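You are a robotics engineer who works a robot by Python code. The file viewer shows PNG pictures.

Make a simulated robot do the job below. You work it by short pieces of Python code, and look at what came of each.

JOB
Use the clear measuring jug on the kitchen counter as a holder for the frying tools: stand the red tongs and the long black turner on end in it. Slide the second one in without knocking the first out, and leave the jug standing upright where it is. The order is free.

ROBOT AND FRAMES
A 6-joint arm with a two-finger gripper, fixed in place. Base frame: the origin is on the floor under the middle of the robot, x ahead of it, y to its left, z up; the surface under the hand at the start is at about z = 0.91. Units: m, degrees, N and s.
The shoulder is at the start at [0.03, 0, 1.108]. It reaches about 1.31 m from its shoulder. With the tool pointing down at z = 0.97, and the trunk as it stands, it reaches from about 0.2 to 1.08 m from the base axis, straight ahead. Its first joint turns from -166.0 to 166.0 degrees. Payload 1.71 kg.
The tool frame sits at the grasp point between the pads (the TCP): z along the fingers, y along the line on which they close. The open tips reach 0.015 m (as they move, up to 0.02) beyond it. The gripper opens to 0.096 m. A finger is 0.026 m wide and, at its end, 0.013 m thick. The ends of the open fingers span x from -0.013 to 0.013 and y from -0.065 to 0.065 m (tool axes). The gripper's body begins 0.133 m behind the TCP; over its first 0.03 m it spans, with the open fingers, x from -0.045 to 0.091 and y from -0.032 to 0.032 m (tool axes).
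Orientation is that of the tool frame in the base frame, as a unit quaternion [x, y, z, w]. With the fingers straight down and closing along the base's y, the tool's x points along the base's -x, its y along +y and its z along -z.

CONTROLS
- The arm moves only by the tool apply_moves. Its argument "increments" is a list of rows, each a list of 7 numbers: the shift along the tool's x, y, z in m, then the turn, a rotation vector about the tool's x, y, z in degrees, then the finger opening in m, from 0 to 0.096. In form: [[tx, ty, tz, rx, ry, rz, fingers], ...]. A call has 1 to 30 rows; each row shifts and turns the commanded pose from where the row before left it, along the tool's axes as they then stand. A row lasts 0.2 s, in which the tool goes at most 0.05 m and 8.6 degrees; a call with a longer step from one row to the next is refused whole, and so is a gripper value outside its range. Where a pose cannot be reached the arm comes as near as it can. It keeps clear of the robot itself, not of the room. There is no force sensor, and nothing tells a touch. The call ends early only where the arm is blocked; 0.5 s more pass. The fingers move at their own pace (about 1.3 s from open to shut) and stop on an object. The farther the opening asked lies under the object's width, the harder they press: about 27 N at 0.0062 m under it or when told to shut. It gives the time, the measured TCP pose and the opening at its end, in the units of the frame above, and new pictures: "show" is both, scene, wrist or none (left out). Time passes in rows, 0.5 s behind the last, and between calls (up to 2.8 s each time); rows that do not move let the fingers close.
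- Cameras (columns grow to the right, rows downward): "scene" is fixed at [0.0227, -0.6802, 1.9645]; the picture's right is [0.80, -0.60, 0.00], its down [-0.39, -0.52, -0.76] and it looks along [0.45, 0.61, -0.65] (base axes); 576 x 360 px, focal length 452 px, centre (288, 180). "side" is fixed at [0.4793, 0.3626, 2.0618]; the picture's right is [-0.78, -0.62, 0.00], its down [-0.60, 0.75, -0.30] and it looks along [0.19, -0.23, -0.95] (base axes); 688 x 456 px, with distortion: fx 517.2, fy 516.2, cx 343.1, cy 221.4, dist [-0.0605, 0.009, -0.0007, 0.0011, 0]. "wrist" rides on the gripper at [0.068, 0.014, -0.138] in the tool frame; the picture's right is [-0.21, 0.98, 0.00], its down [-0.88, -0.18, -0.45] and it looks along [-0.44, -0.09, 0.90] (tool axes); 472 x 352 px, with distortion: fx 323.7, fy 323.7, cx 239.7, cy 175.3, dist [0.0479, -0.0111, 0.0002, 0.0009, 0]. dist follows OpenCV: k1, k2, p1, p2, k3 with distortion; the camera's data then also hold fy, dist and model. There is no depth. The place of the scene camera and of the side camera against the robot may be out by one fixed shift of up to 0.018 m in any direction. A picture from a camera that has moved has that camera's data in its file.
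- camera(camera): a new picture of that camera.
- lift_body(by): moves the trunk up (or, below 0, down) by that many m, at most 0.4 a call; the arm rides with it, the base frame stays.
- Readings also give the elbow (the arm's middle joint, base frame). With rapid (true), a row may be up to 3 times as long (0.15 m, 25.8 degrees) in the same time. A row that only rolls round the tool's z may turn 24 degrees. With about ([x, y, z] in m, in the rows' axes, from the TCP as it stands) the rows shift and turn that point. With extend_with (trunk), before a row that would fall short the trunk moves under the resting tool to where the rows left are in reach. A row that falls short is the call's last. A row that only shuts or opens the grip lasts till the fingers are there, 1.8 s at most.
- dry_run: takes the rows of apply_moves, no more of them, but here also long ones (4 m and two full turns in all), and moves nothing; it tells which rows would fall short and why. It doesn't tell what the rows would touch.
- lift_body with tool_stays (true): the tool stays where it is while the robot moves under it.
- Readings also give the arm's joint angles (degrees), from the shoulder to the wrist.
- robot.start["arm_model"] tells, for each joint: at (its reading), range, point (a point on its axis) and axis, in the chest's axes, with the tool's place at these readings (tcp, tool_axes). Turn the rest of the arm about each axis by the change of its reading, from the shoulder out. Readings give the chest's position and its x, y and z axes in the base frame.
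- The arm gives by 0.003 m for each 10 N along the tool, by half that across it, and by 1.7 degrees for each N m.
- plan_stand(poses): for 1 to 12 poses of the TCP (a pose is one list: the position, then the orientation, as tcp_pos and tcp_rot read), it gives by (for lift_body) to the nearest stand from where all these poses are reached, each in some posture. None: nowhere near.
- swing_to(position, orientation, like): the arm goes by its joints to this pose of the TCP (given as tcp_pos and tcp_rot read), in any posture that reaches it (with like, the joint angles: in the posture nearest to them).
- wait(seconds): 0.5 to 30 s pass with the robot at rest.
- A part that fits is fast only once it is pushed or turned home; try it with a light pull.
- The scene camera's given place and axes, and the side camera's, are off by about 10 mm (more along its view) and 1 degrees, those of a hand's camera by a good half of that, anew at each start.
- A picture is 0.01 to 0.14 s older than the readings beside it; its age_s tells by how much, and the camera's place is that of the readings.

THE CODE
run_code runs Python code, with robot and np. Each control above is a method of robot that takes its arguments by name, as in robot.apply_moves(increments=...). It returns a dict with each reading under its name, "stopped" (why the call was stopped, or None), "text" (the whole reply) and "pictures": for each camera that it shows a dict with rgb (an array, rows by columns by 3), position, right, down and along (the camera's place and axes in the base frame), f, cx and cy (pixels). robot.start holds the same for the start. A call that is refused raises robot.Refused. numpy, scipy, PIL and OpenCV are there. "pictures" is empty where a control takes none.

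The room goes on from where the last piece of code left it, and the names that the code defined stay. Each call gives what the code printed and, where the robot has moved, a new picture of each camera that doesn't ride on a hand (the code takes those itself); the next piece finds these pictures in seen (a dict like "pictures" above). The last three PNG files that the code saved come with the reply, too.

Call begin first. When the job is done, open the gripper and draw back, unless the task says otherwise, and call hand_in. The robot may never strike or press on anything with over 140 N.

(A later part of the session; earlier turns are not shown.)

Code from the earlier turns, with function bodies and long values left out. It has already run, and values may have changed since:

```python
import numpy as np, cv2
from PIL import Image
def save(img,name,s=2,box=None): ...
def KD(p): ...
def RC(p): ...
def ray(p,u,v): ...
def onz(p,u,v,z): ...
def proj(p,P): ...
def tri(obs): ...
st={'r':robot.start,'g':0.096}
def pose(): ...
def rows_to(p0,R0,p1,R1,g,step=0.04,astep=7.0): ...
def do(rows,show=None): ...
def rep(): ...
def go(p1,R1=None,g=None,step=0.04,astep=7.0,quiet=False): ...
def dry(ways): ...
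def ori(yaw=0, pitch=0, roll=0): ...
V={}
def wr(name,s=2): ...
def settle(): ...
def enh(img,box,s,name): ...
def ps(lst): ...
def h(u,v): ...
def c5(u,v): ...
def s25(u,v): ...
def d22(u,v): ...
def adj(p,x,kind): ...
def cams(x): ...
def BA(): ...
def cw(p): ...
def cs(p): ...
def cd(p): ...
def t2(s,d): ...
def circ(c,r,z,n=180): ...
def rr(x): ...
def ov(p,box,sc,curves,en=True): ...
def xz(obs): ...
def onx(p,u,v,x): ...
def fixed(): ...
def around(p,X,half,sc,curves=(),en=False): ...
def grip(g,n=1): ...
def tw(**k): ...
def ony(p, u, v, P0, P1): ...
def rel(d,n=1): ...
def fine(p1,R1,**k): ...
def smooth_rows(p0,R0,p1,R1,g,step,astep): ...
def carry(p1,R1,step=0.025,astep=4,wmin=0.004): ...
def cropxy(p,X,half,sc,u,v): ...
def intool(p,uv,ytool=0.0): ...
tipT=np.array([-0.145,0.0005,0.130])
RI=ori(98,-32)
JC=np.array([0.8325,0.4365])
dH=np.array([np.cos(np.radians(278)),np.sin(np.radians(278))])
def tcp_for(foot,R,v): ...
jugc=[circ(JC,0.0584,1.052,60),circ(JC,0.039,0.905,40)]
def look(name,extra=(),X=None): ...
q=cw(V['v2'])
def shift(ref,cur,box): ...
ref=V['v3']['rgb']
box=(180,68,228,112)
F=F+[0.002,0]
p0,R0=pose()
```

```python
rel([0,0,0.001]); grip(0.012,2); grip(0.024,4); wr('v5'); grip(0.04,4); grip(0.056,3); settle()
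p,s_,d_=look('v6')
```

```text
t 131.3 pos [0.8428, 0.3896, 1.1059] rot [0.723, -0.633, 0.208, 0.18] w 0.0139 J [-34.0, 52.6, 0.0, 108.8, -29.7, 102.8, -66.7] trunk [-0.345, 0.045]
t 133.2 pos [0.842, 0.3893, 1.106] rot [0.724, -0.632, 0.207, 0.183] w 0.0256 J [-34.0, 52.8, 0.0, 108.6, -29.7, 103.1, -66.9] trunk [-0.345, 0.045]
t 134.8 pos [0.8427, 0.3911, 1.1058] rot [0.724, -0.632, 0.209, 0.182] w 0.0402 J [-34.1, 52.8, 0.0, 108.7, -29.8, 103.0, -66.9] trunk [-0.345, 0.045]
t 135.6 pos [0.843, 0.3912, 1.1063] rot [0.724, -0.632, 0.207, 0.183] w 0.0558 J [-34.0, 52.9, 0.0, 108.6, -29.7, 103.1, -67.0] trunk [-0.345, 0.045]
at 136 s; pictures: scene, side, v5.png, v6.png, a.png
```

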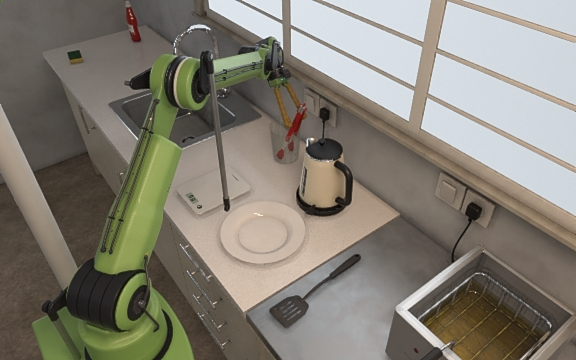

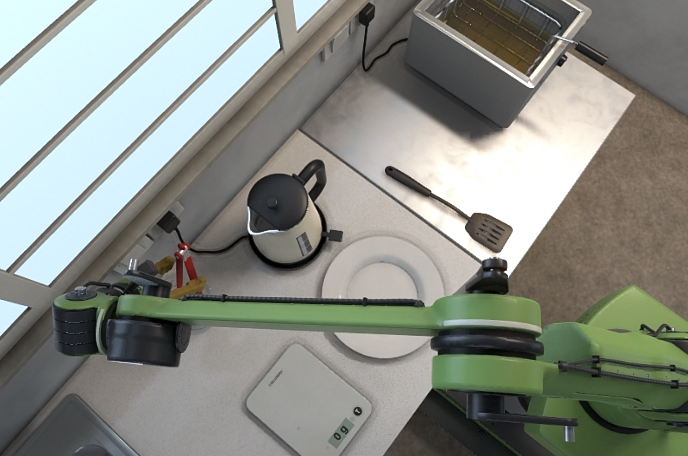

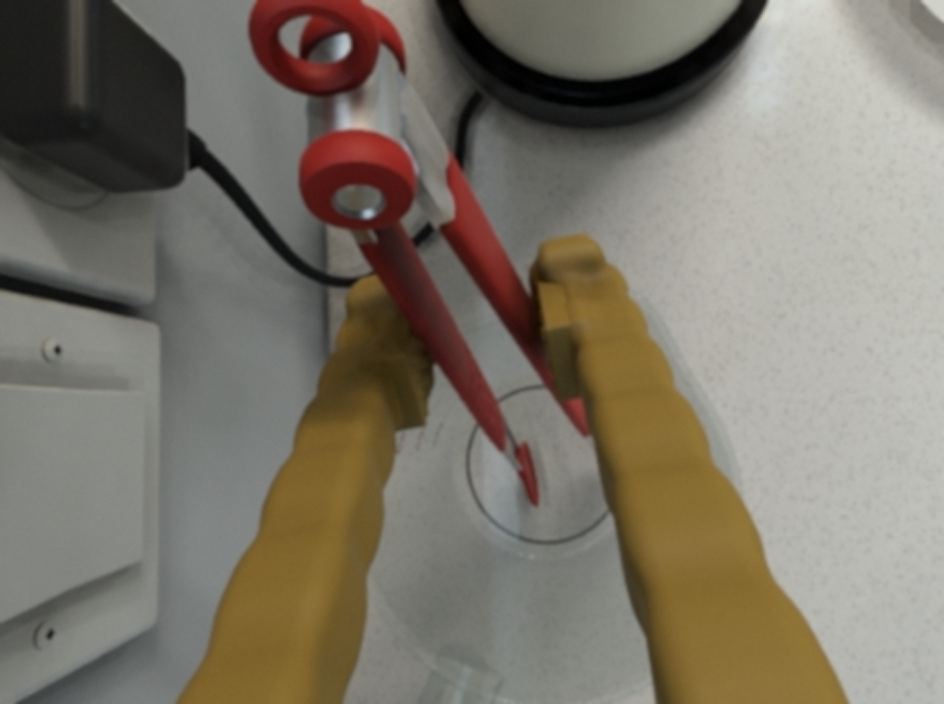

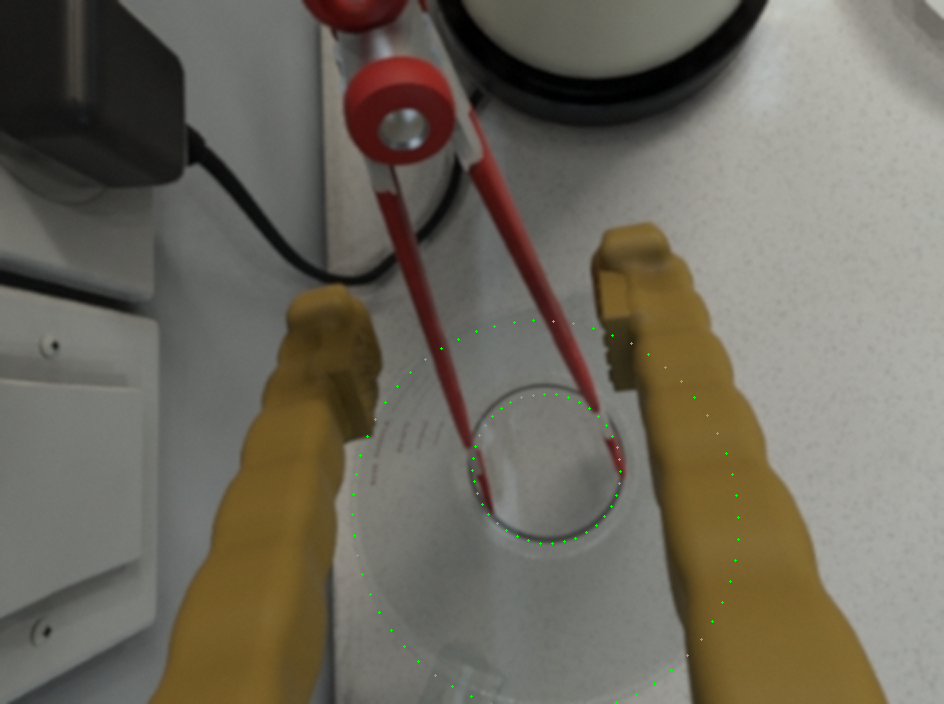

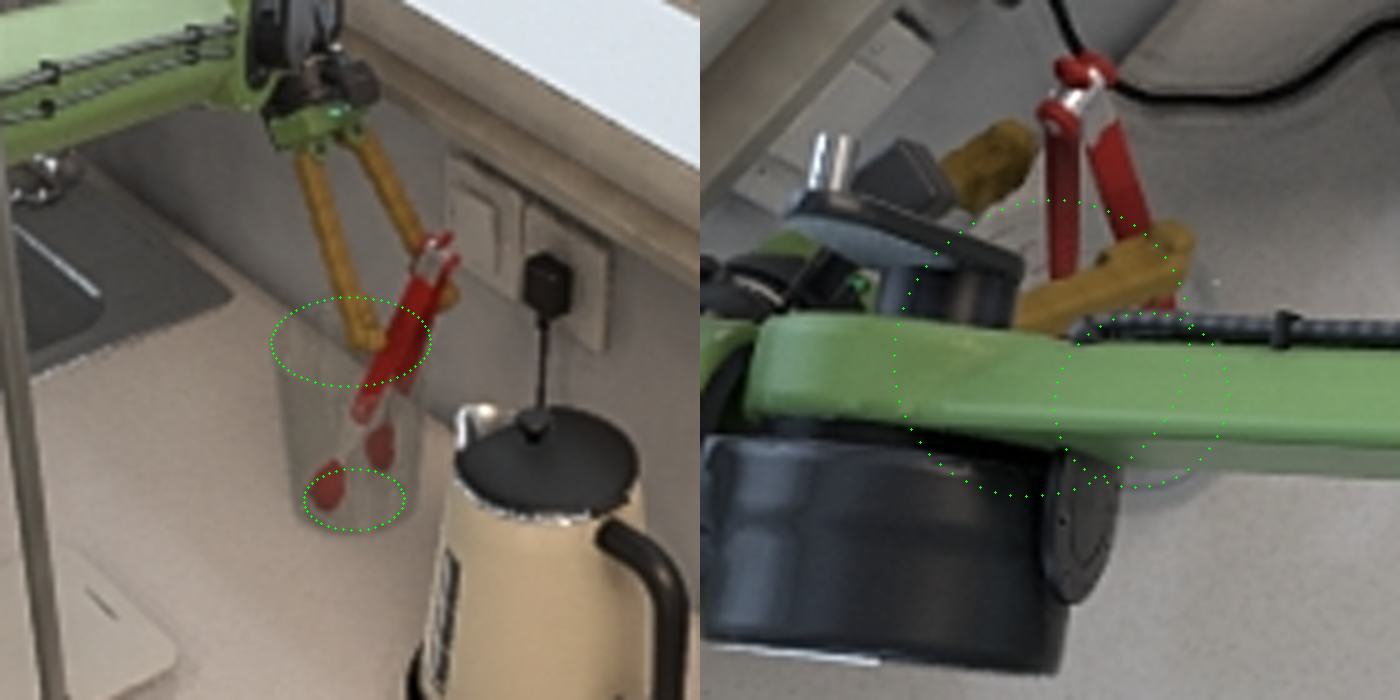

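```python
p0,R0=pose()
carry(p0+R0.apply([0,0,-0.06]),R0,step=0.012)
p0,R0=pose()
carry(p0+[-0.04,0.03,0.10],R0,step=0.02); settle(); wr('x1')
carry([0.66,0.44,1.24],ori(0,10),step=0.04,astep=8); settle()
p,s_,d_=look('x2'); V['S1']=s_;V['D1']=d_
```

```text
t 138.1 pos [0.8389, 0.4217, 1.1553] rot [0.724, -0.632, 0.207, 0.183] w 0.0558 J [-35.8, 52.9, 0.0, 102.1, -29.4, 104.0, -65.4] trunk [-0.345, 0.045]
t 140.1 pos [0.7984, 0.4532, 1.2552] rot [0.724, -0.632, 0.208, 0.182] w 0.0558 J [-38.8, 48.4, 0.0, 93.5, -28.7, 105.4, -62.6] trunk [-0.345, 0.045]
t 145.1 pos [0.66, 0.4385, 1.2395] rot [-0.001, 0.996, -0.001, 0.089] w 0.0558 J [-38.0, 20.6, 0.0, 108.7, -7.0, 81.3, 38.4] trunk [-0.345, 0.045]
at 146 s; pictures: scene, side, x1.png, x2.png, a.png
```

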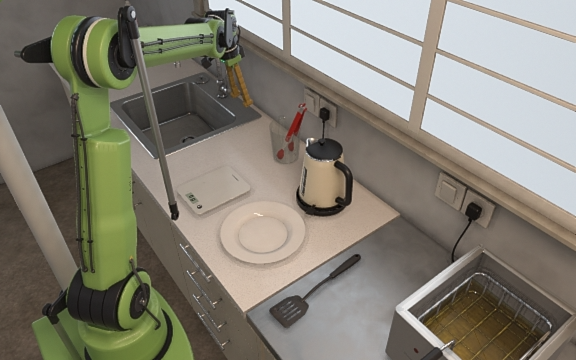

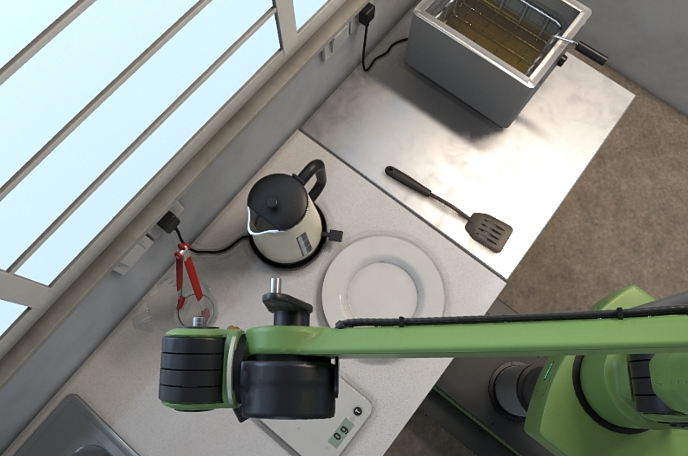

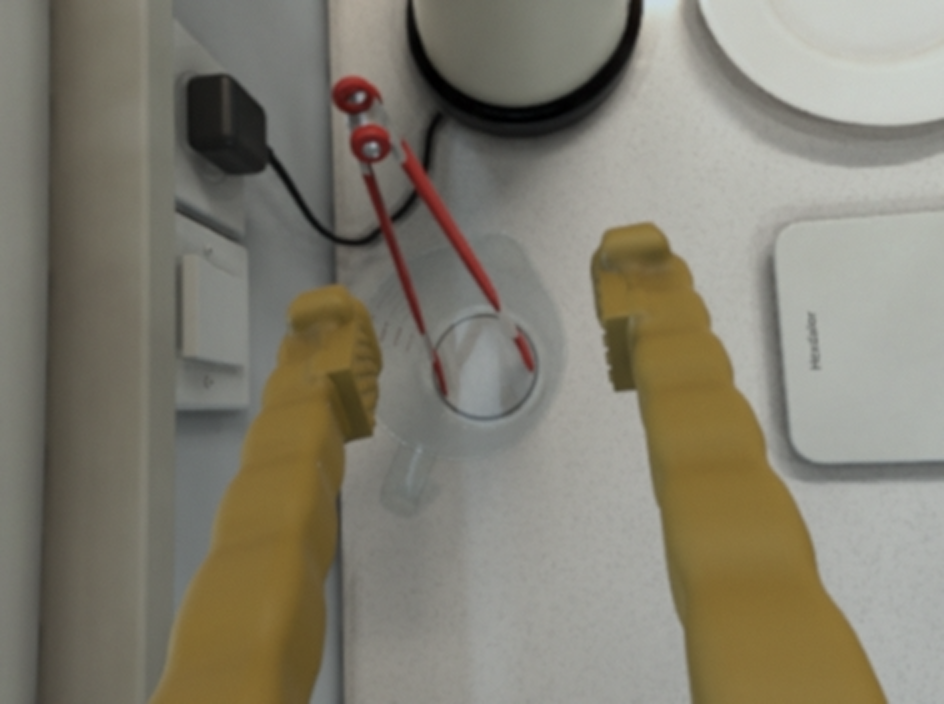

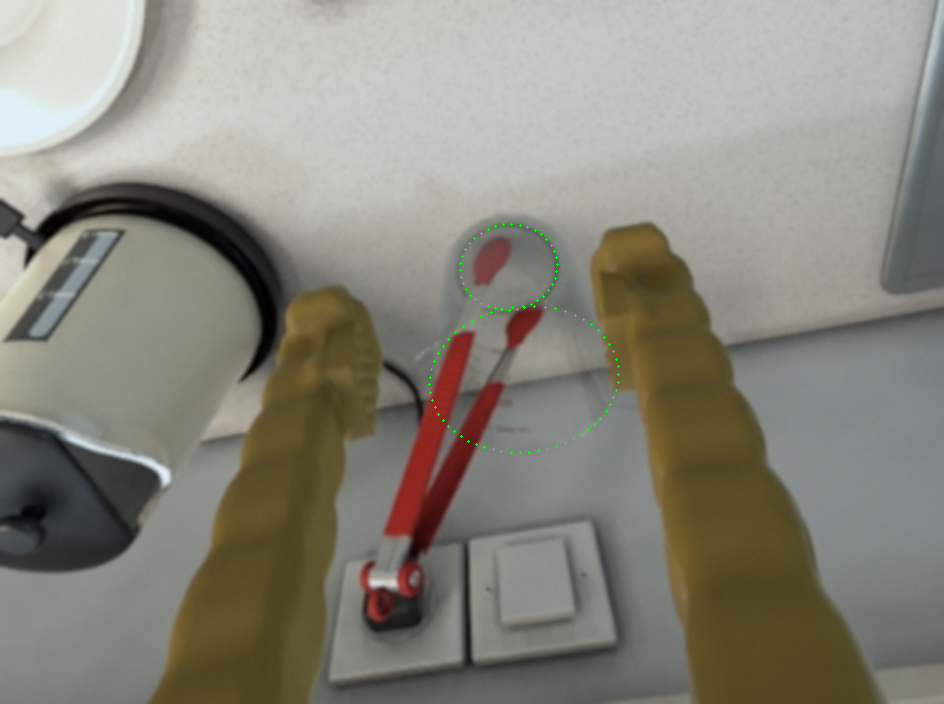

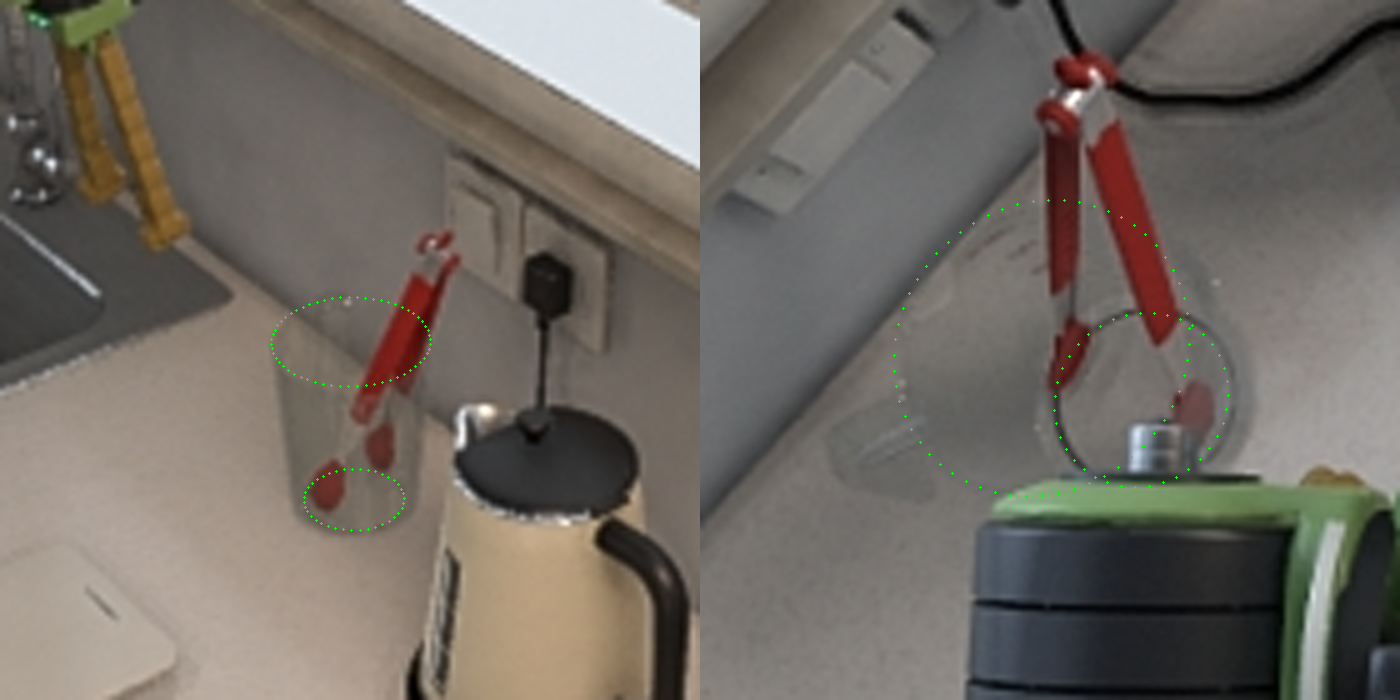

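```python
TG={}
TG['ring'],e=tw(x1=(355,97),x2=(379,606)); print('ring',TG['ring'],e)
TG['tipNear'],e=tw(x1=(531,371),x2=(503,238)); print('tipNear',TG['tipNear'],e)
TG['tipFar'],e=tw(x1=(446,393),x2=(537,309)); print('tipFar',TG['tipFar'],e)
m=(TG['tipNear']+TG['tipFar'])/2; v=TG['ring']-m; print('lean',np.degrees(np.arctan2(np.hypot(*v[:2]),v[2])),'heading',np.degrees(np.arctan2(v[1],v[0])))
st['g']=0.04
for p1,R1 in [([0.60,0.25,1.28],ori(0,5)),([0.62,0.0,1.22],ori(0,0)),([0.62,-0.11,1.06],ori(5,5))]:
    if not carry(p1,R1,step=0.045,astep=8): break
st['r']=robot.lift_body(by=-0.115,tool_stays=True); rep()
for th in (40,45,50):
    R=ori(5.4,th); print(th)
    dry([([0.62,-0.108,0.975],ori(5.4,20)),([0.60,-0.11,0.965],R),([0.535,-0.117,0.955],R),([0.53,-0.117,0.927],R),([0.55,-0.115,0.96],R),([0.64,-0.11,1.0],ori(5,30))])
```

```text
ring [0.8501 0.3502 1.1773] [0.0001, 0.0001]
tipNear [0.7985 0.4387 0.9161] [0.0013, 0.0013]
tipFar [0.8626 0.4534 0.9238] [0.0006, 0.0006]
lean 20.82188944364568 heading -78.48171241668636
t 147.4 pos [0.5997, 0.2496, 1.2786] rot [-0.001, 0.999, 0.002, 0.044] w 0.0394 J [-25.5, 4.5, 0.0, 107.2, -2.4, 84.4, 25.6] trunk [-0.345, 0.045]
t 149.5 pos [0.6173, -0.0004, 1.2236] rot [0.001, 1.0, -0.002, 0.001] w 0.0394 J [0.0, 5.0, 0.0, 114.3, -0.2, 89.0, 0.3] trunk [-0.345, 0.045]
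t 151.4 pos [0.6193, -0.1096, 1.0603] rot [-0.044, 0.998, 0.003, 0.042] w 0.0394 J [11.6, 16.6, 0.0, 136.7, 1.7, 84.6, -16.7] trunk [-0.345, 0.045]
t 153.7 pos [0.6195, -0.1093, 1.0606] rot [-0.043, 0.998, 0.003, 0.042] w 0.0394 J [11.6, 7.4, 0.0, 121.2, 1.6, 84.6, -16.6] trunk [-0.23, 0.16]
40
every row is in reach
45
every row is in reach
50
would fall short: row 4 (row 4: joint 3 at its end (1 is at the shoulder); short by 0.007 m and 0.0 degrees; another posture of the arm reaches the last pose; with extend_with the robot looks for a place from which the rows are in reach)
at 154 s; pictures: scene, side
```

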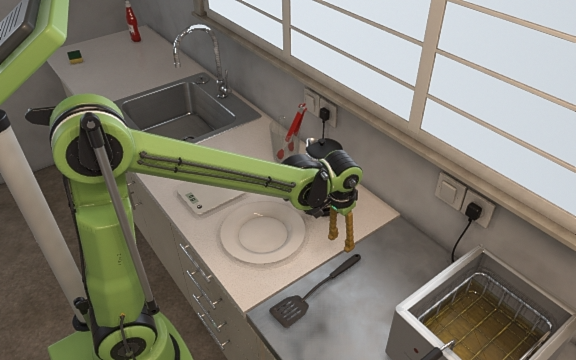

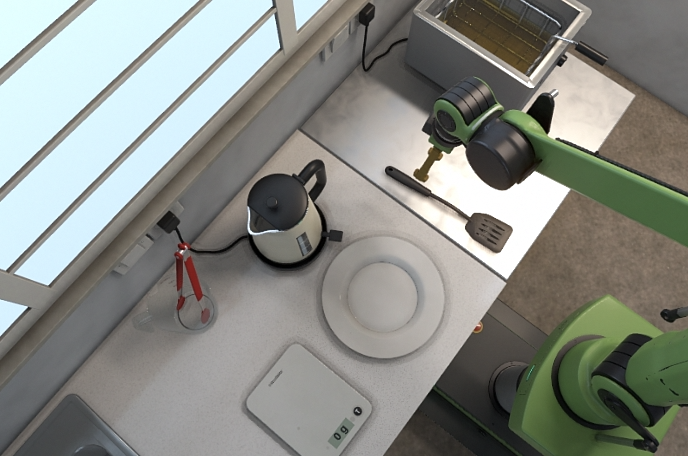

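```python
RU=ori(5.4,45); GU=np.array([0.520,-0.1180,0.9298])
ways=[([0.62,-0.108,0.975],ori(5.4,20)),([0.60,-0.11,0.965],RU),(GU+[0.003,0,0.026],RU)]
dry(ways+[(GU-[0,0,0.003],RU),(GU+[0.015,0,0.03],RU),([0.64,-0.11,1.0],ori(5,30))])
for p1,R1 in ways:
    if not carry(p1,R1,step=0.025,astep=6): break
settle(); rep()
p=wr('y1'); q=cw(p)
gp=[[GU+RU.apply([x,y,0.01]) for x in (-0.013,0,0.013) for y in (-0.02,0,0.02)],[[x,-0.1116+(x-0.5888)*0.096,0.922] for x in np.arange(0.50,0.71,0.02)]]
Image.fromarray(ov(q,(0,0,472,352),2,gp,False)).save('y1.png')
```

```text
every row is in reach
t 155.4 pos [0.6202, -0.1074, 0.975] rot [-0.045, 0.984, 0.005, 0.174] w 0.0394 J [13.3, 9.7, 0.0, 136.9, 6.6, 70.1, -19.9] trunk [-0.23, 0.16]
t 157.1 pos [0.6008, -0.11, 0.9636] rot [-0.045, 0.923, 0.021, 0.382] w 0.0394 J [18.9, 9.5, 0.0, 152.3, 23.2, 49.3, -33.1] trunk [-0.23, 0.16]
t 159.3 pos [0.5206, -0.1192, 0.9571] rot [-0.045, 0.921, 0.018, 0.385] w 0.0394 J [24.8, 4.5, 0.0, 156.1, 27.7, 51.4, -40.3] trunk [-0.23, 0.16]
t 159.8 pos [0.5206, -0.1191, 0.957] rot [-0.045, 0.921, 0.018, 0.385] w 0.0394 J [24.8, 4.5, 0.0, 156.1, 27.7, 51.4, -40.2] trunk [-0.23, 0.16]
at 160 s; pictures: scene, side, y1.png
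```

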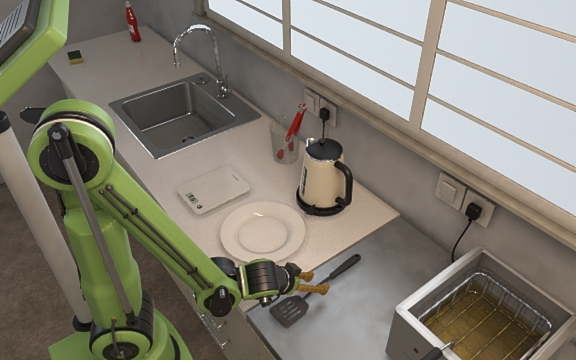

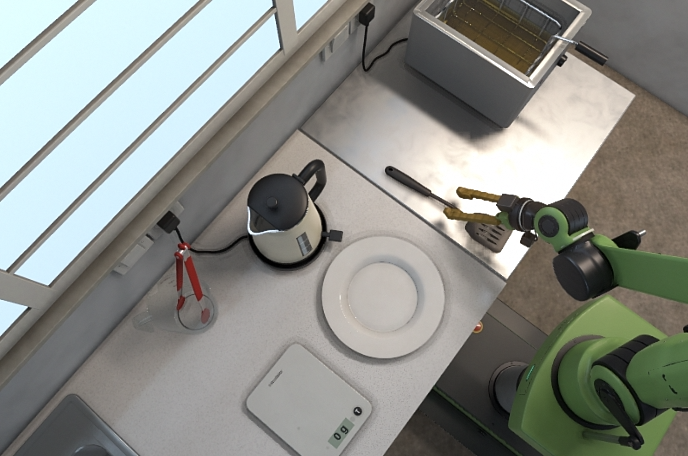

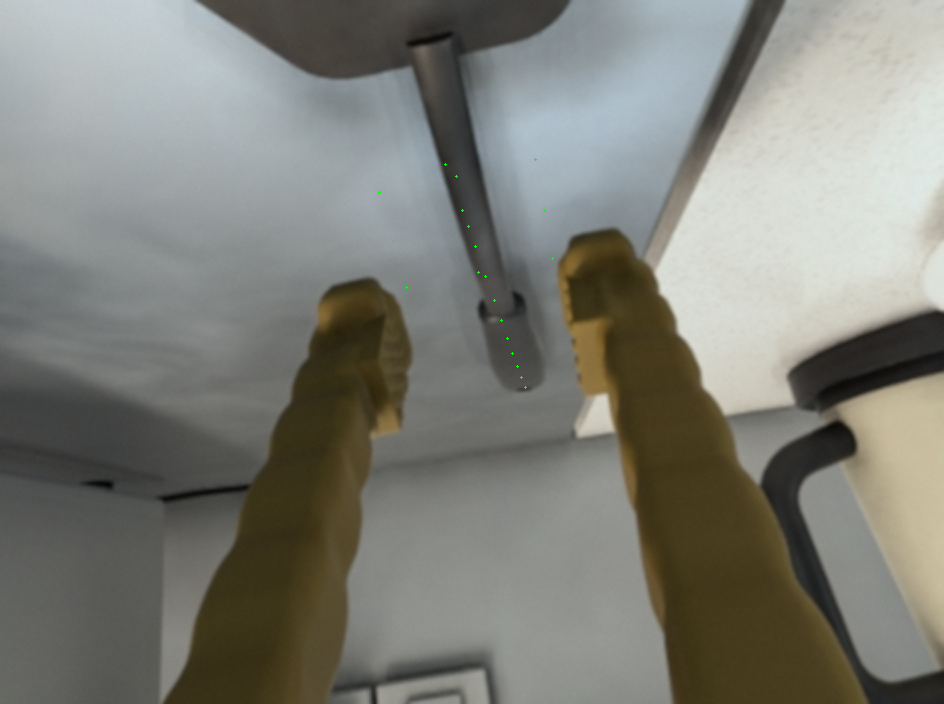

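```python
GU=np.array([0.521,-0.1168,0.9315]); st['g']=0.026
carry(GU,RU,step=0.008); settle(); rep()
for i in range(3):
    if pose()[0][2]<0.9308: break
    rel([0,0,-0.0012]); settle(); rep()
grip(0.0,4); settle(); rep(); wr('y2'); G_U=pose()
```

```text
t 161.3 pos [0.5217, -0.1176, 0.9315] rot [-0.043, 0.923, 0.02, 0.381] w 0.0257 J [24.4, 10.2, 0.0, 162.4, 27.2, 51.6, -39.5] trunk [-0.23, 0.16]
t 161.8 pos [0.5215, -0.1172, 0.9311] rot [-0.039, 0.923, 0.018, 0.381] w 0.0257 J [24.1, 10.1, 0.0, 162.5, 26.6, 51.3, -38.5] trunk [-0.23, 0.16]
t 162.5 pos [0.5224, -0.1164, 0.9304] rot [-0.04, 0.923, 0.018, 0.381] w 0.0257 J [24.1, 10.3, 0.0, 162.7, 26.6, 51.2, -38.5] trunk [-0.23, 0.16]
t 163.9 pos [0.5226, -0.1168, 0.9304] rot [-0.042, 0.923, 0.018, 0.381] w 0.009 J [24.2, 10.2, 0.0, 162.6, 26.6, 51.3, -38.8] trunk [-0.23, 0.16]
t 164.4 pos [0.5226, -0.1168, 0.9304] rot [-0.042, 0.923, 0.018, 0.381] w 0.009 J [24.2, 10.2, 0.0, 162.6, 26.6, 51.3, -38.8] trunk [-0.23, 0.16]
at 164 s; pictures: scene, side, y2.png
```

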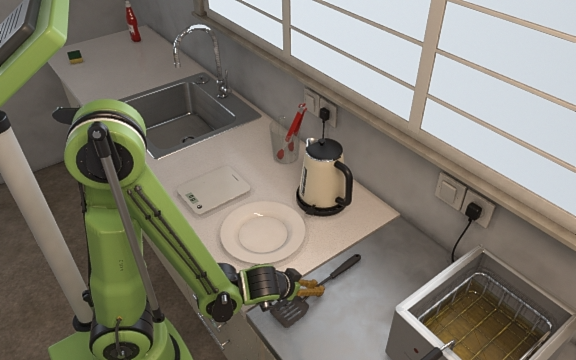

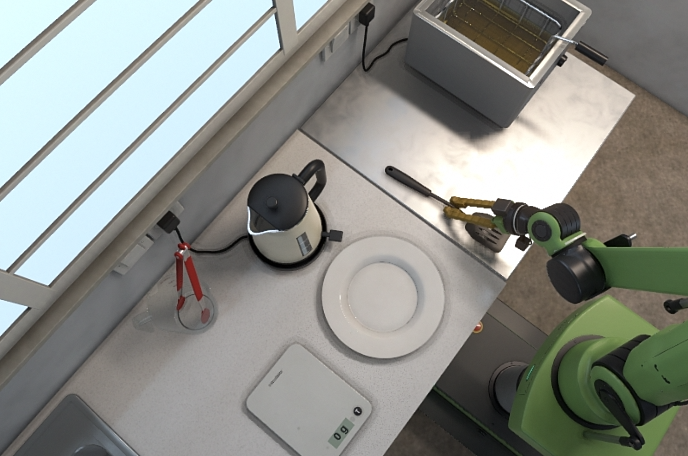

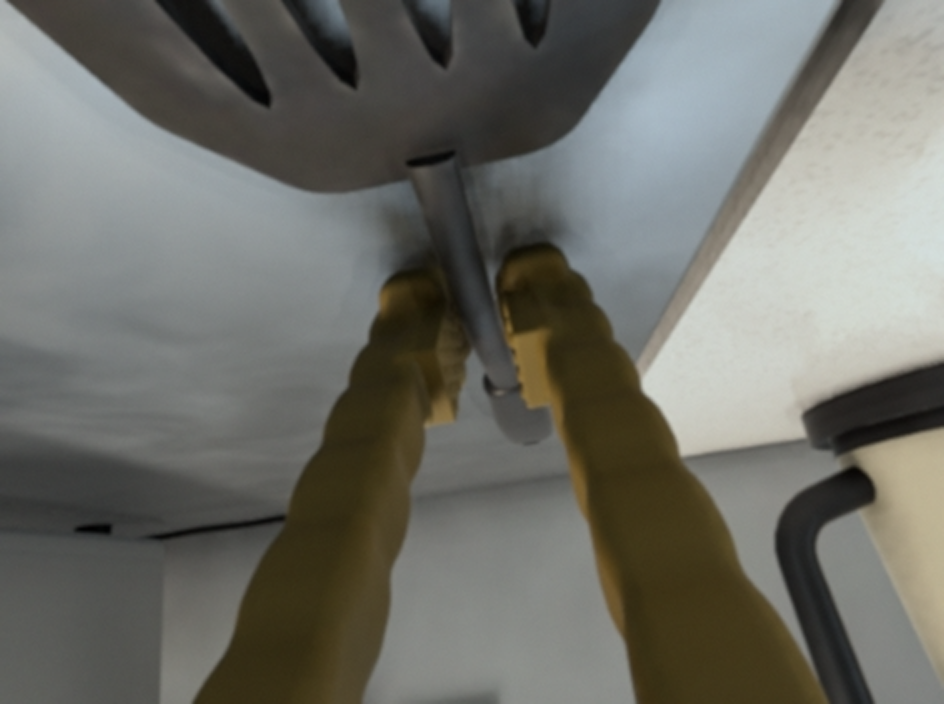

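```python
carry(G_U[0]+[0.02,0.002,0.025],RU,step=0.01); wr('y3')
st['r']=robot.wait(seconds=6); rep(); wr('y4')
Image.fromarray(np.hstack([cv2.resize(V[n]['rgb'][0:250,140:320],None,fx=2.5,fy=2.5,interpolation=cv2.INTER_CUBIC) for n in ('y2','y3','y4')])).save('a.png')
```

```text
t 165.7 pos [0.5435, -0.116, 0.9554] rot [-0.041, 0.924, 0.016, 0.379] w 0.009 J [22.5, 6.0, 0.0, 155.3, 25.2, 50.7, -36.8] trunk [-0.23, 0.16]
t 171.7 pos [0.5434, -0.116, 0.9551] rot [-0.042, 0.924, 0.017, 0.38] w 0.009 J [22.5, 6.1, 0.0, 155.5, 25.3, 50.6, -36.8] trunk [-0.23, 0.16]
at 172 s; pictures: scene, side, y3.png, y4.png, a.png
```

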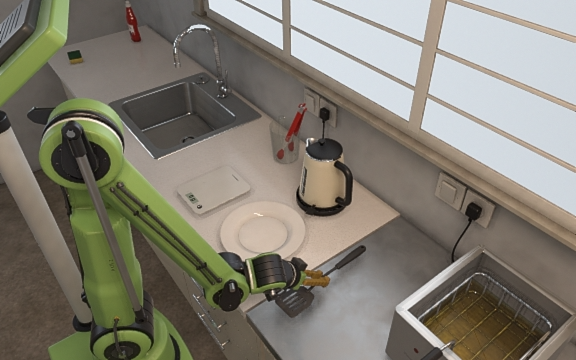

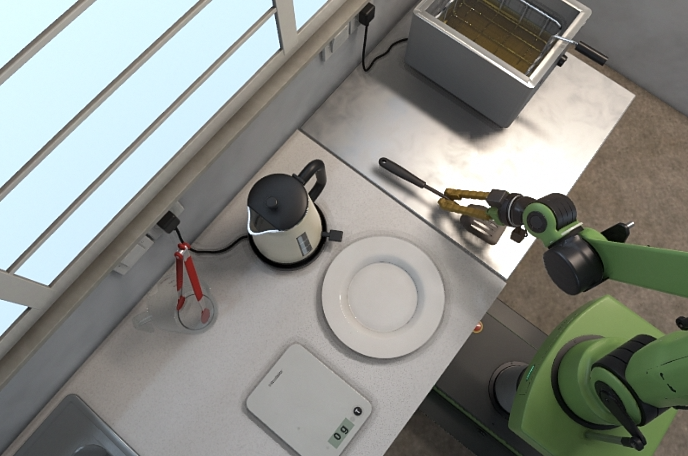

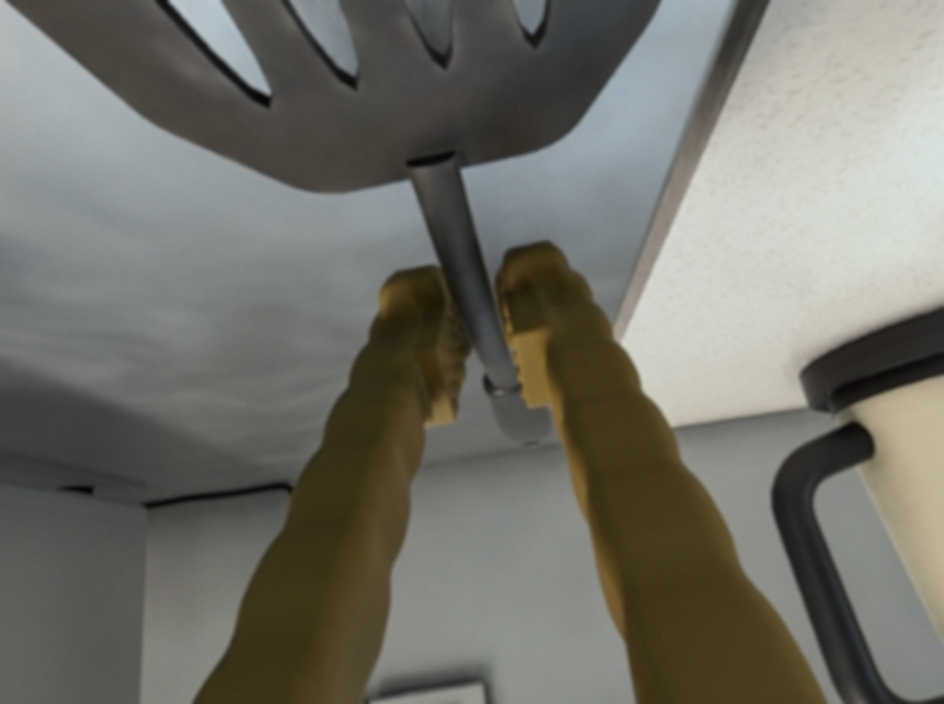

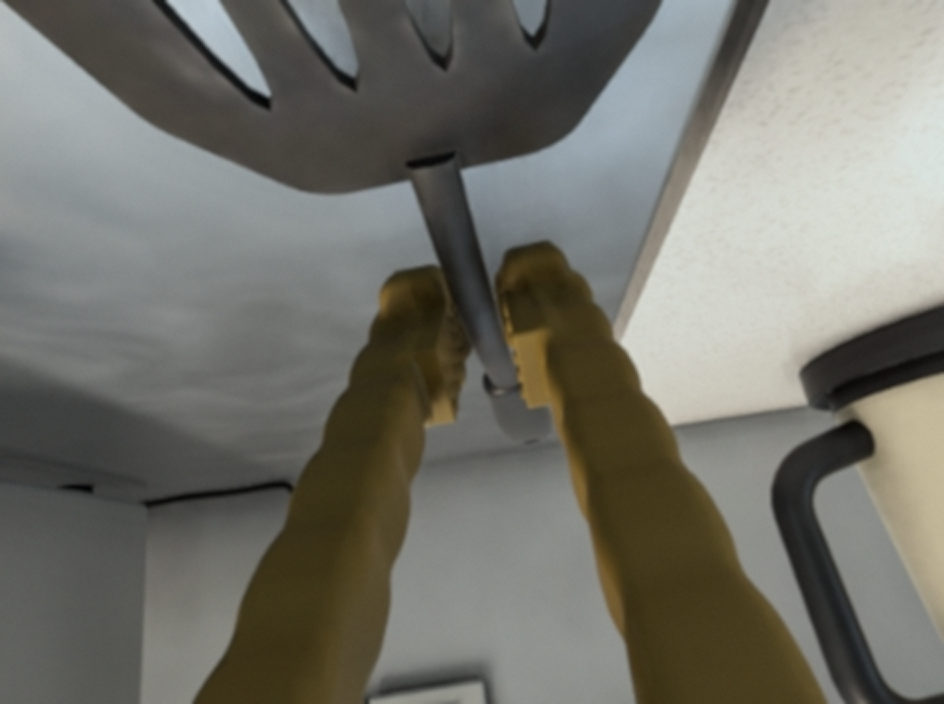

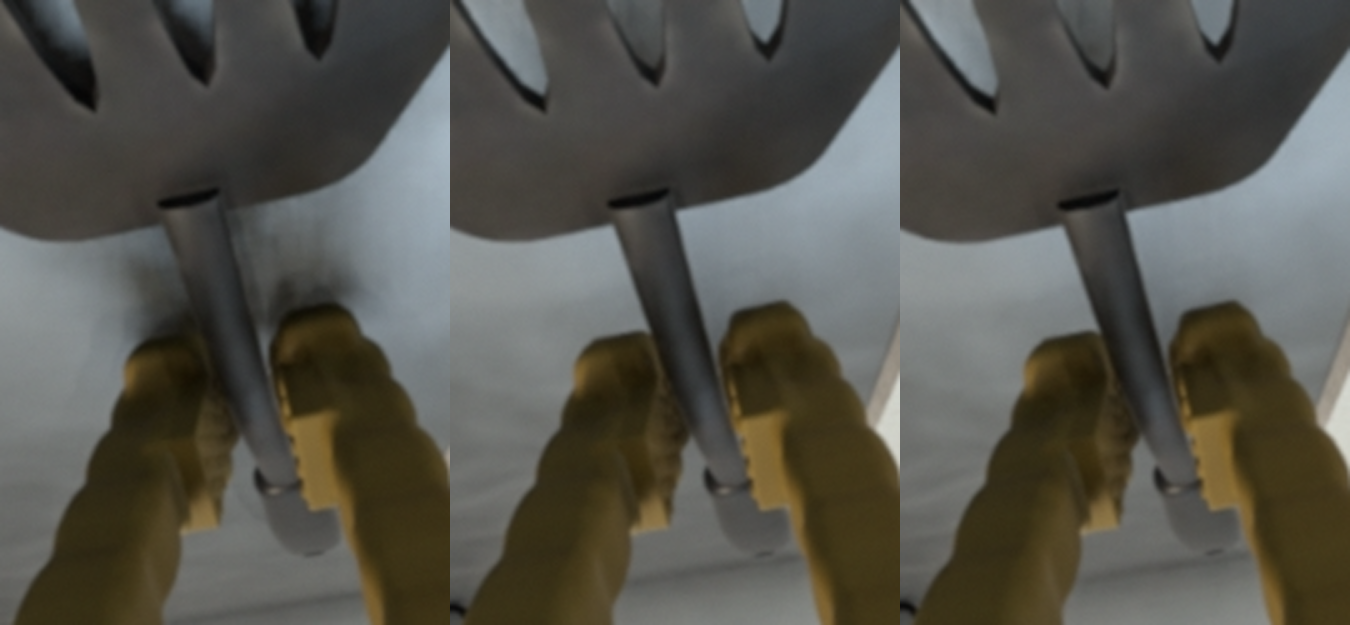

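```python
toT=lambda X:G_U[1].inv().apply(np.array(X)-G_U[0])
footU=toT([0.709,-0.1005,0.916]); neckU=toT([0.555,-0.1135,0.9215]); bladeU=[toT([0.387,-0.168,0.912]),toT([0.380,-0.096,0.912])]
print(footU,neckU)
dT=np.array([np.cos(np.radians(-78.5)),np.sin(np.radians(-78.5))])
def RUi(phi): return ori(-78.5,-(45-phi))
JC=np.array([0.833,0.4365]); base=np.array([0.8325,0.4365])
def footpos(s,h): return np.array([*(base+s*dT),0.914+h])
ins=[(tcp_for(footpos(s,h),RUi(ph),footU),RUi(ph)) for s,h,ph in [(-0.012,0.19,22),(-0.008,0.10,22),(0.002,0.05,22),(0.010,0.0,22),(0.010,0.0,24.5)]]
for p1,R1 in ins: print(p1,'neck',p1+R1.apply(neckU),'blade',[p1+R1.apply(b) for b in bladeU])
if carry([0.64,-0.11,1.01],ori(3,33)):
    st['r']=robot.lift_body(by=0.115); rep()
    ways=[([0.63,-0.05,1.30],ori(-30,0)),([0.60,0.17,1.33],ori(-70,-15)),([0.69,0.50,1.31],RUi(22))]
    dry(ways+ins)
```

```text
[-0.1225 -0.0008  0.1422] [-0.0168  0.0003  0.0293]
[0.8195 0.5044 1.2827] neck [0.8206 0.5006 1.2492] blade [array([0.7678, 0.565 , 1.4052]), array([0.8386, 0.5796, 1.4056])]
[0.8203 0.5005 1.1927] neck [0.8214 0.4966 1.1592] blade [array([0.7686, 0.5611, 1.3152]), array([0.8394, 0.5757, 1.3156])]
[0.8223 0.4907 1.1427] neck [0.8234 0.4868 1.1092] blade [array([0.7706, 0.5513, 1.2652]), array([0.8414, 0.5659, 1.2656])]
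[0.8239 0.4829 1.0927] neck [0.825  0.479  1.0592] blade [array([0.7722, 0.5434, 1.2152]), array([0.843 , 0.5581, 1.2156])]
[0.8223 0.4905 1.0901] neck [0.8237 0.4852 1.0568] blade [array([0.7696, 0.5562, 1.2094]), array([0.8404, 0.5708, 1.2097])]
t 173.6 pos [0.6405, -0.1081, 1.0109] rot [-0.027, 0.958, 0.007, 0.285] w 0.009 J [14.3, 5.3, 0.0, 135.7, 11.3, 57.7, -20.8] trunk [-0.23, 0.16]
t 175.5 pos [0.6386, -0.1092, 1.1243] rot [-0.026, 0.958, 0.007, 0.285] w 0.009 J [14.3, 5.1, 0.0, 136.0, 11.4, 57.6, -20.8] trunk [-0.345, 0.045]
every row is in reach
at 176 s; pictures: scene, side
```

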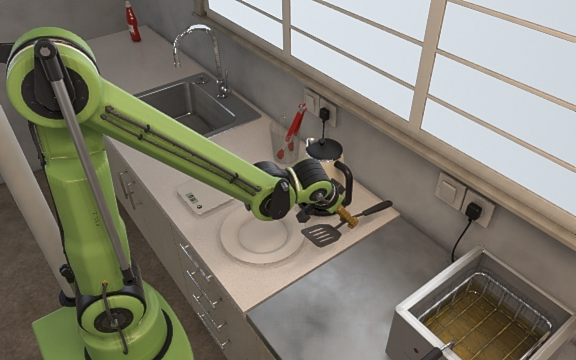

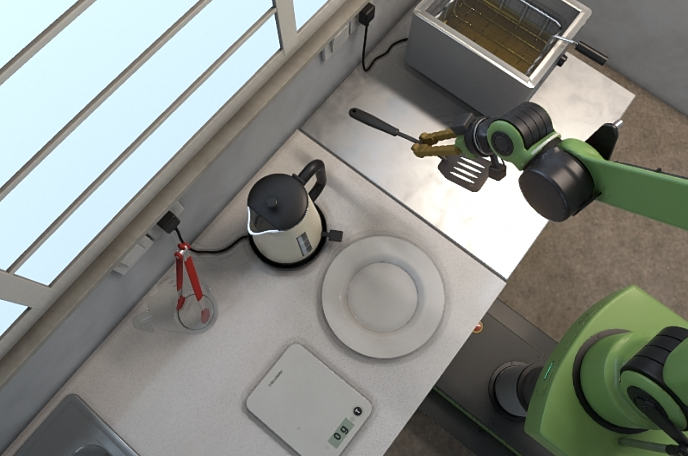

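```python
ok=True
for p1,R1 in ways:
    ok=carry(p1,R1,step=0.03,astep=6)
    if not ok: break
settle(); wr('z0'); sh=shift(V['y2']['rgb'],V['z0']['rgb'],(190,65,245,100)); print('shift in grip',sh)
if ok and abs(sh[1])<6:
    carry(*ins[0],step=0.02); settle()
p0,R0=pose(); p,s_,d_=look('z1',[[p0+R0.apply(v) for v in [footU,neckU]+bladeU]],np.array([*JC,1.12]))
```

```text
t 178.2 pos [0.6305, -0.0493, 1.3015] rot [0.258, 0.966, 0.001, 0.0] w 0.009 J [4.8, 3.5, 0.0, 104.1, 0.0, 89.0, 25.1] trunk [-0.345, 0.045]
t 181.1 pos [0.5977, 0.171, 1.3302] rot [0.569, 0.812, 0.075, -0.106] w 0.009 J [-10.8, 2.8, 0.0, 101.7, 14.6, 91.4, 80.9] trunk [-0.345, 0.045]
t 185.6 pos [0.6946, 0.4998, 1.3113] rot [0.619, 0.759, 0.126, -0.155] w 0.009 J [-31.4, 25.8, 0.0, 99.1, 21.4, 81.6, 108.1] trunk [-0.345, 0.045]
shift in grip (-5.75, 2.75, 0.73)
t 188.6 pos [0.8179, 0.506, 1.2833] rot [0.622, 0.758, 0.125, -0.152] w 0.009 J [-27.6, 40.3, 0.0, 93.8, 21.4, 82.9, 105.0] trunk [-0.345, 0.045]
at 189 s; pictures: scene, side, z0.png, z1.png, a.png
```

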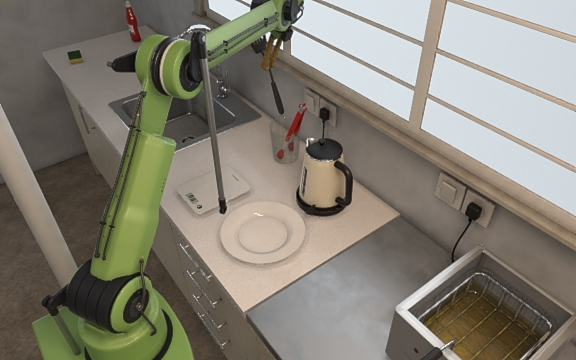

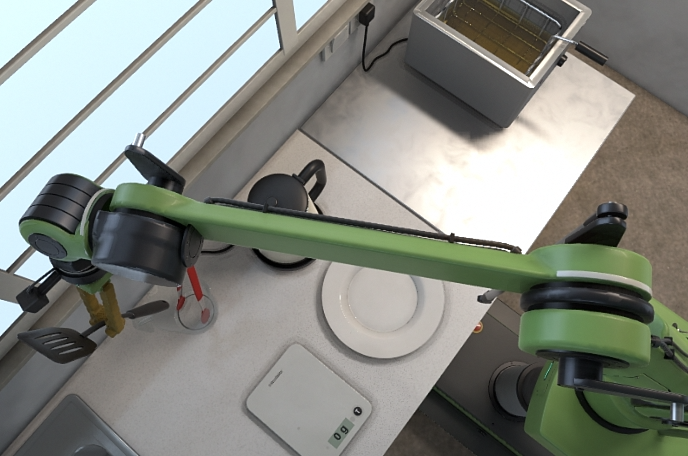

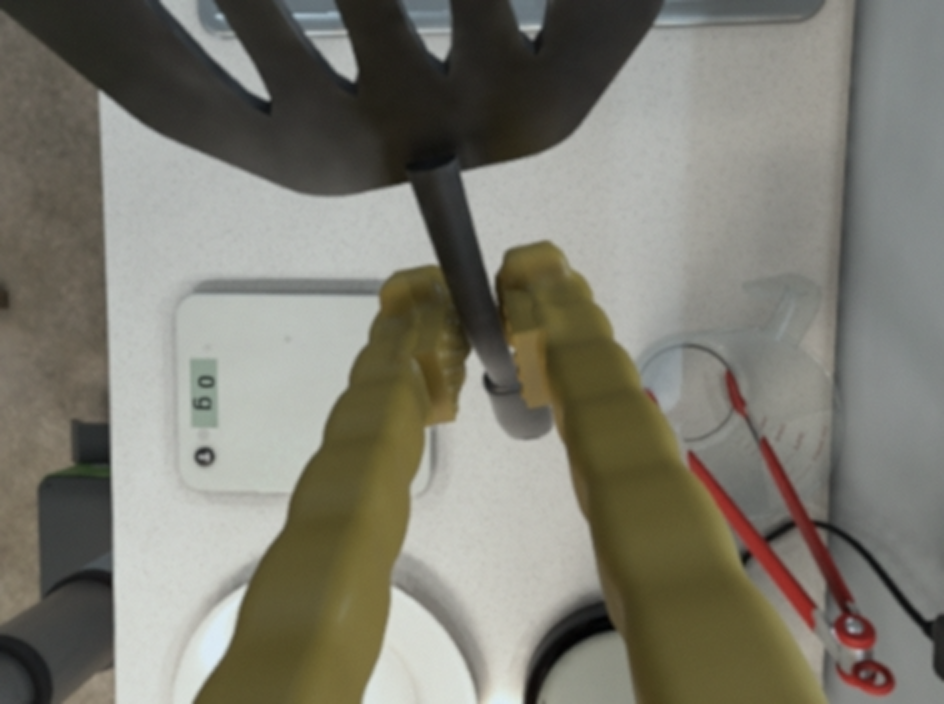

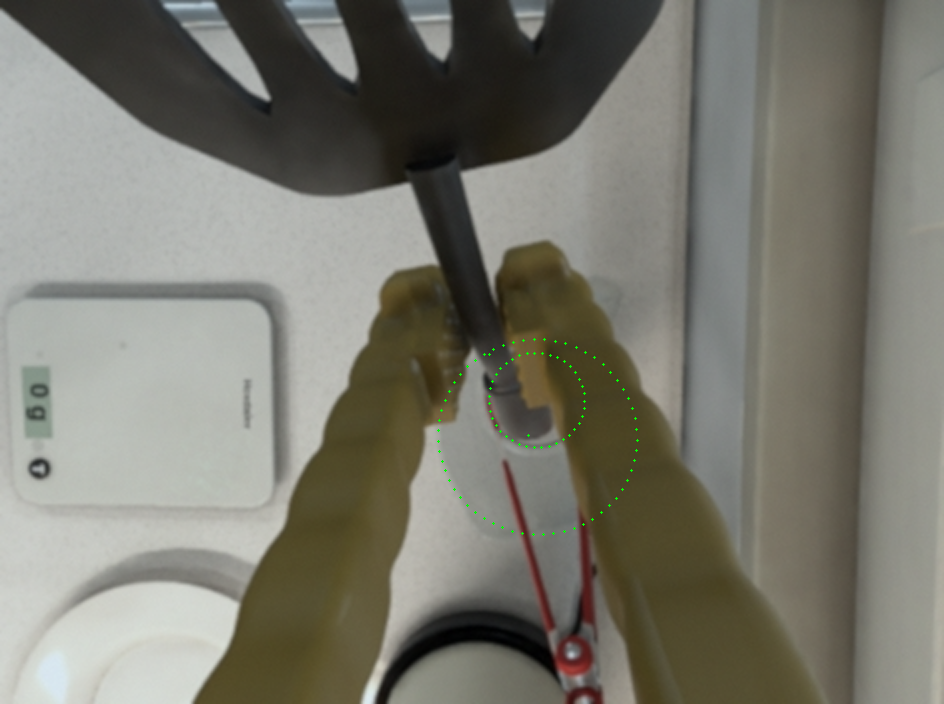

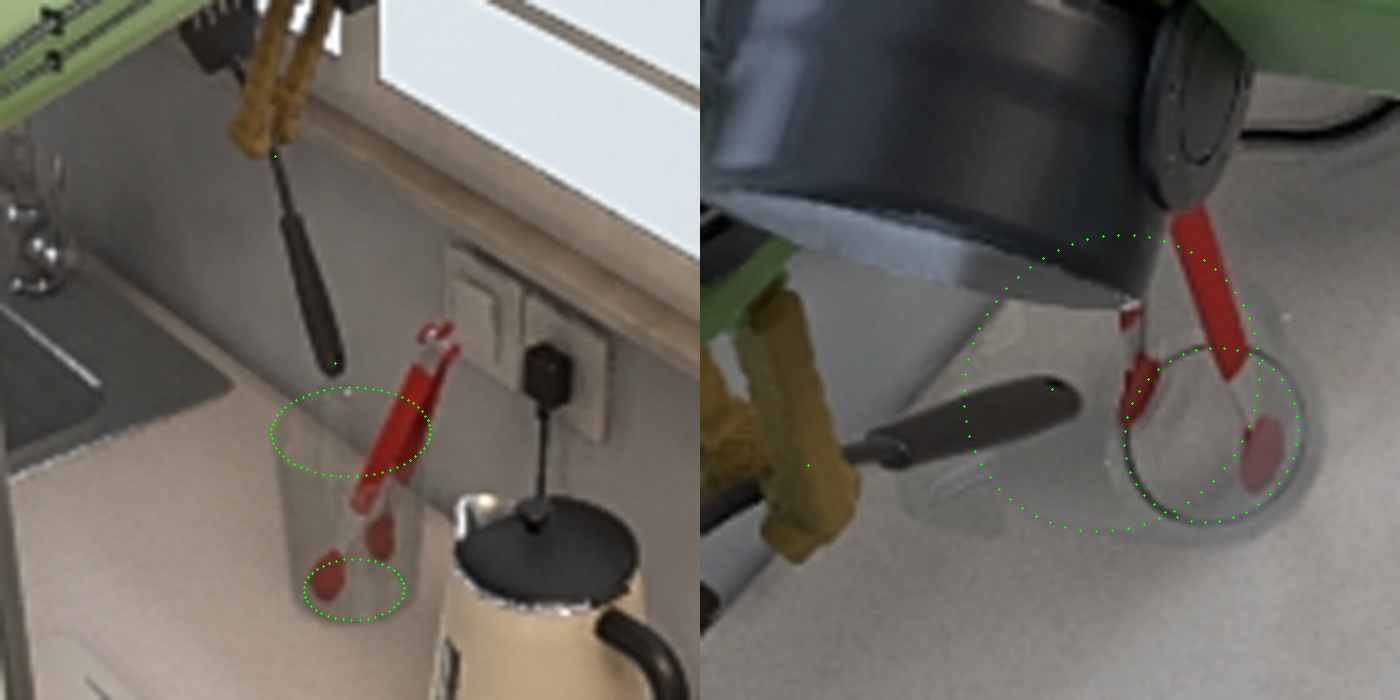

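```python
Xc=np.array([*JC,1.12])
print('foot seen',tri([(s_,*cropxy(s_,Xc,70,5,336,374)),(d_,*cropxy(d_,Xc,70,5,1081-700,397))]),'pred',p0+R0.apply(footU))
print('ring seen',tri([(s_,*cropxy(s_,Xc,70,5,357,591)),(d_,*cropxy(d_,Xc,70,5,1214-700,434))]))
print('tongs tips',tri([(s_,*cropxy(s_,Xc,70,5,329,575)),(d_,*cropxy(d_,Xc,70,5,1262-700,453))]),tri([(s_,*cropxy(s_,Xc,70,5,380,538)),(d_,*cropxy(d_,Xc,70,5,1140-700,390))]))
carry(ins[1][0]+[0.002,0,0.0],ins[1][1],step=0.015); settle()
p0,R0=pose(); p,s_,d_=look('z2',[[p0+R0.apply(v) for v in [footU,neckU]+bladeU]],np.array([*JC,1.1]))
```

```text
foot seen (array([0.8226, 0.4436, 1.1003]), [0.0023, 0.0023]) pred [0.8288 0.4489 1.1049]
ring seen (array([0.8333, 0.4354, 0.9031]), [0.001, 0.001])
tongs tips (array([0.8002, 0.4258, 0.94  ]), [0.0011, 0.0011]) (array([0.86  , 0.4397, 0.9398]), [0.0005, 0.0005])
t 191.3 pos [0.8218, 0.4983, 1.1913] rot [0.619, 0.76, 0.125, -0.153] w 0.009 J [-27.1, 42.5, 0.0, 103.7, 21.6, 83.3, 104.0] trunk [-0.345, 0.045]
at 192 s; pictures: scene, side, z2.png, a.png
```

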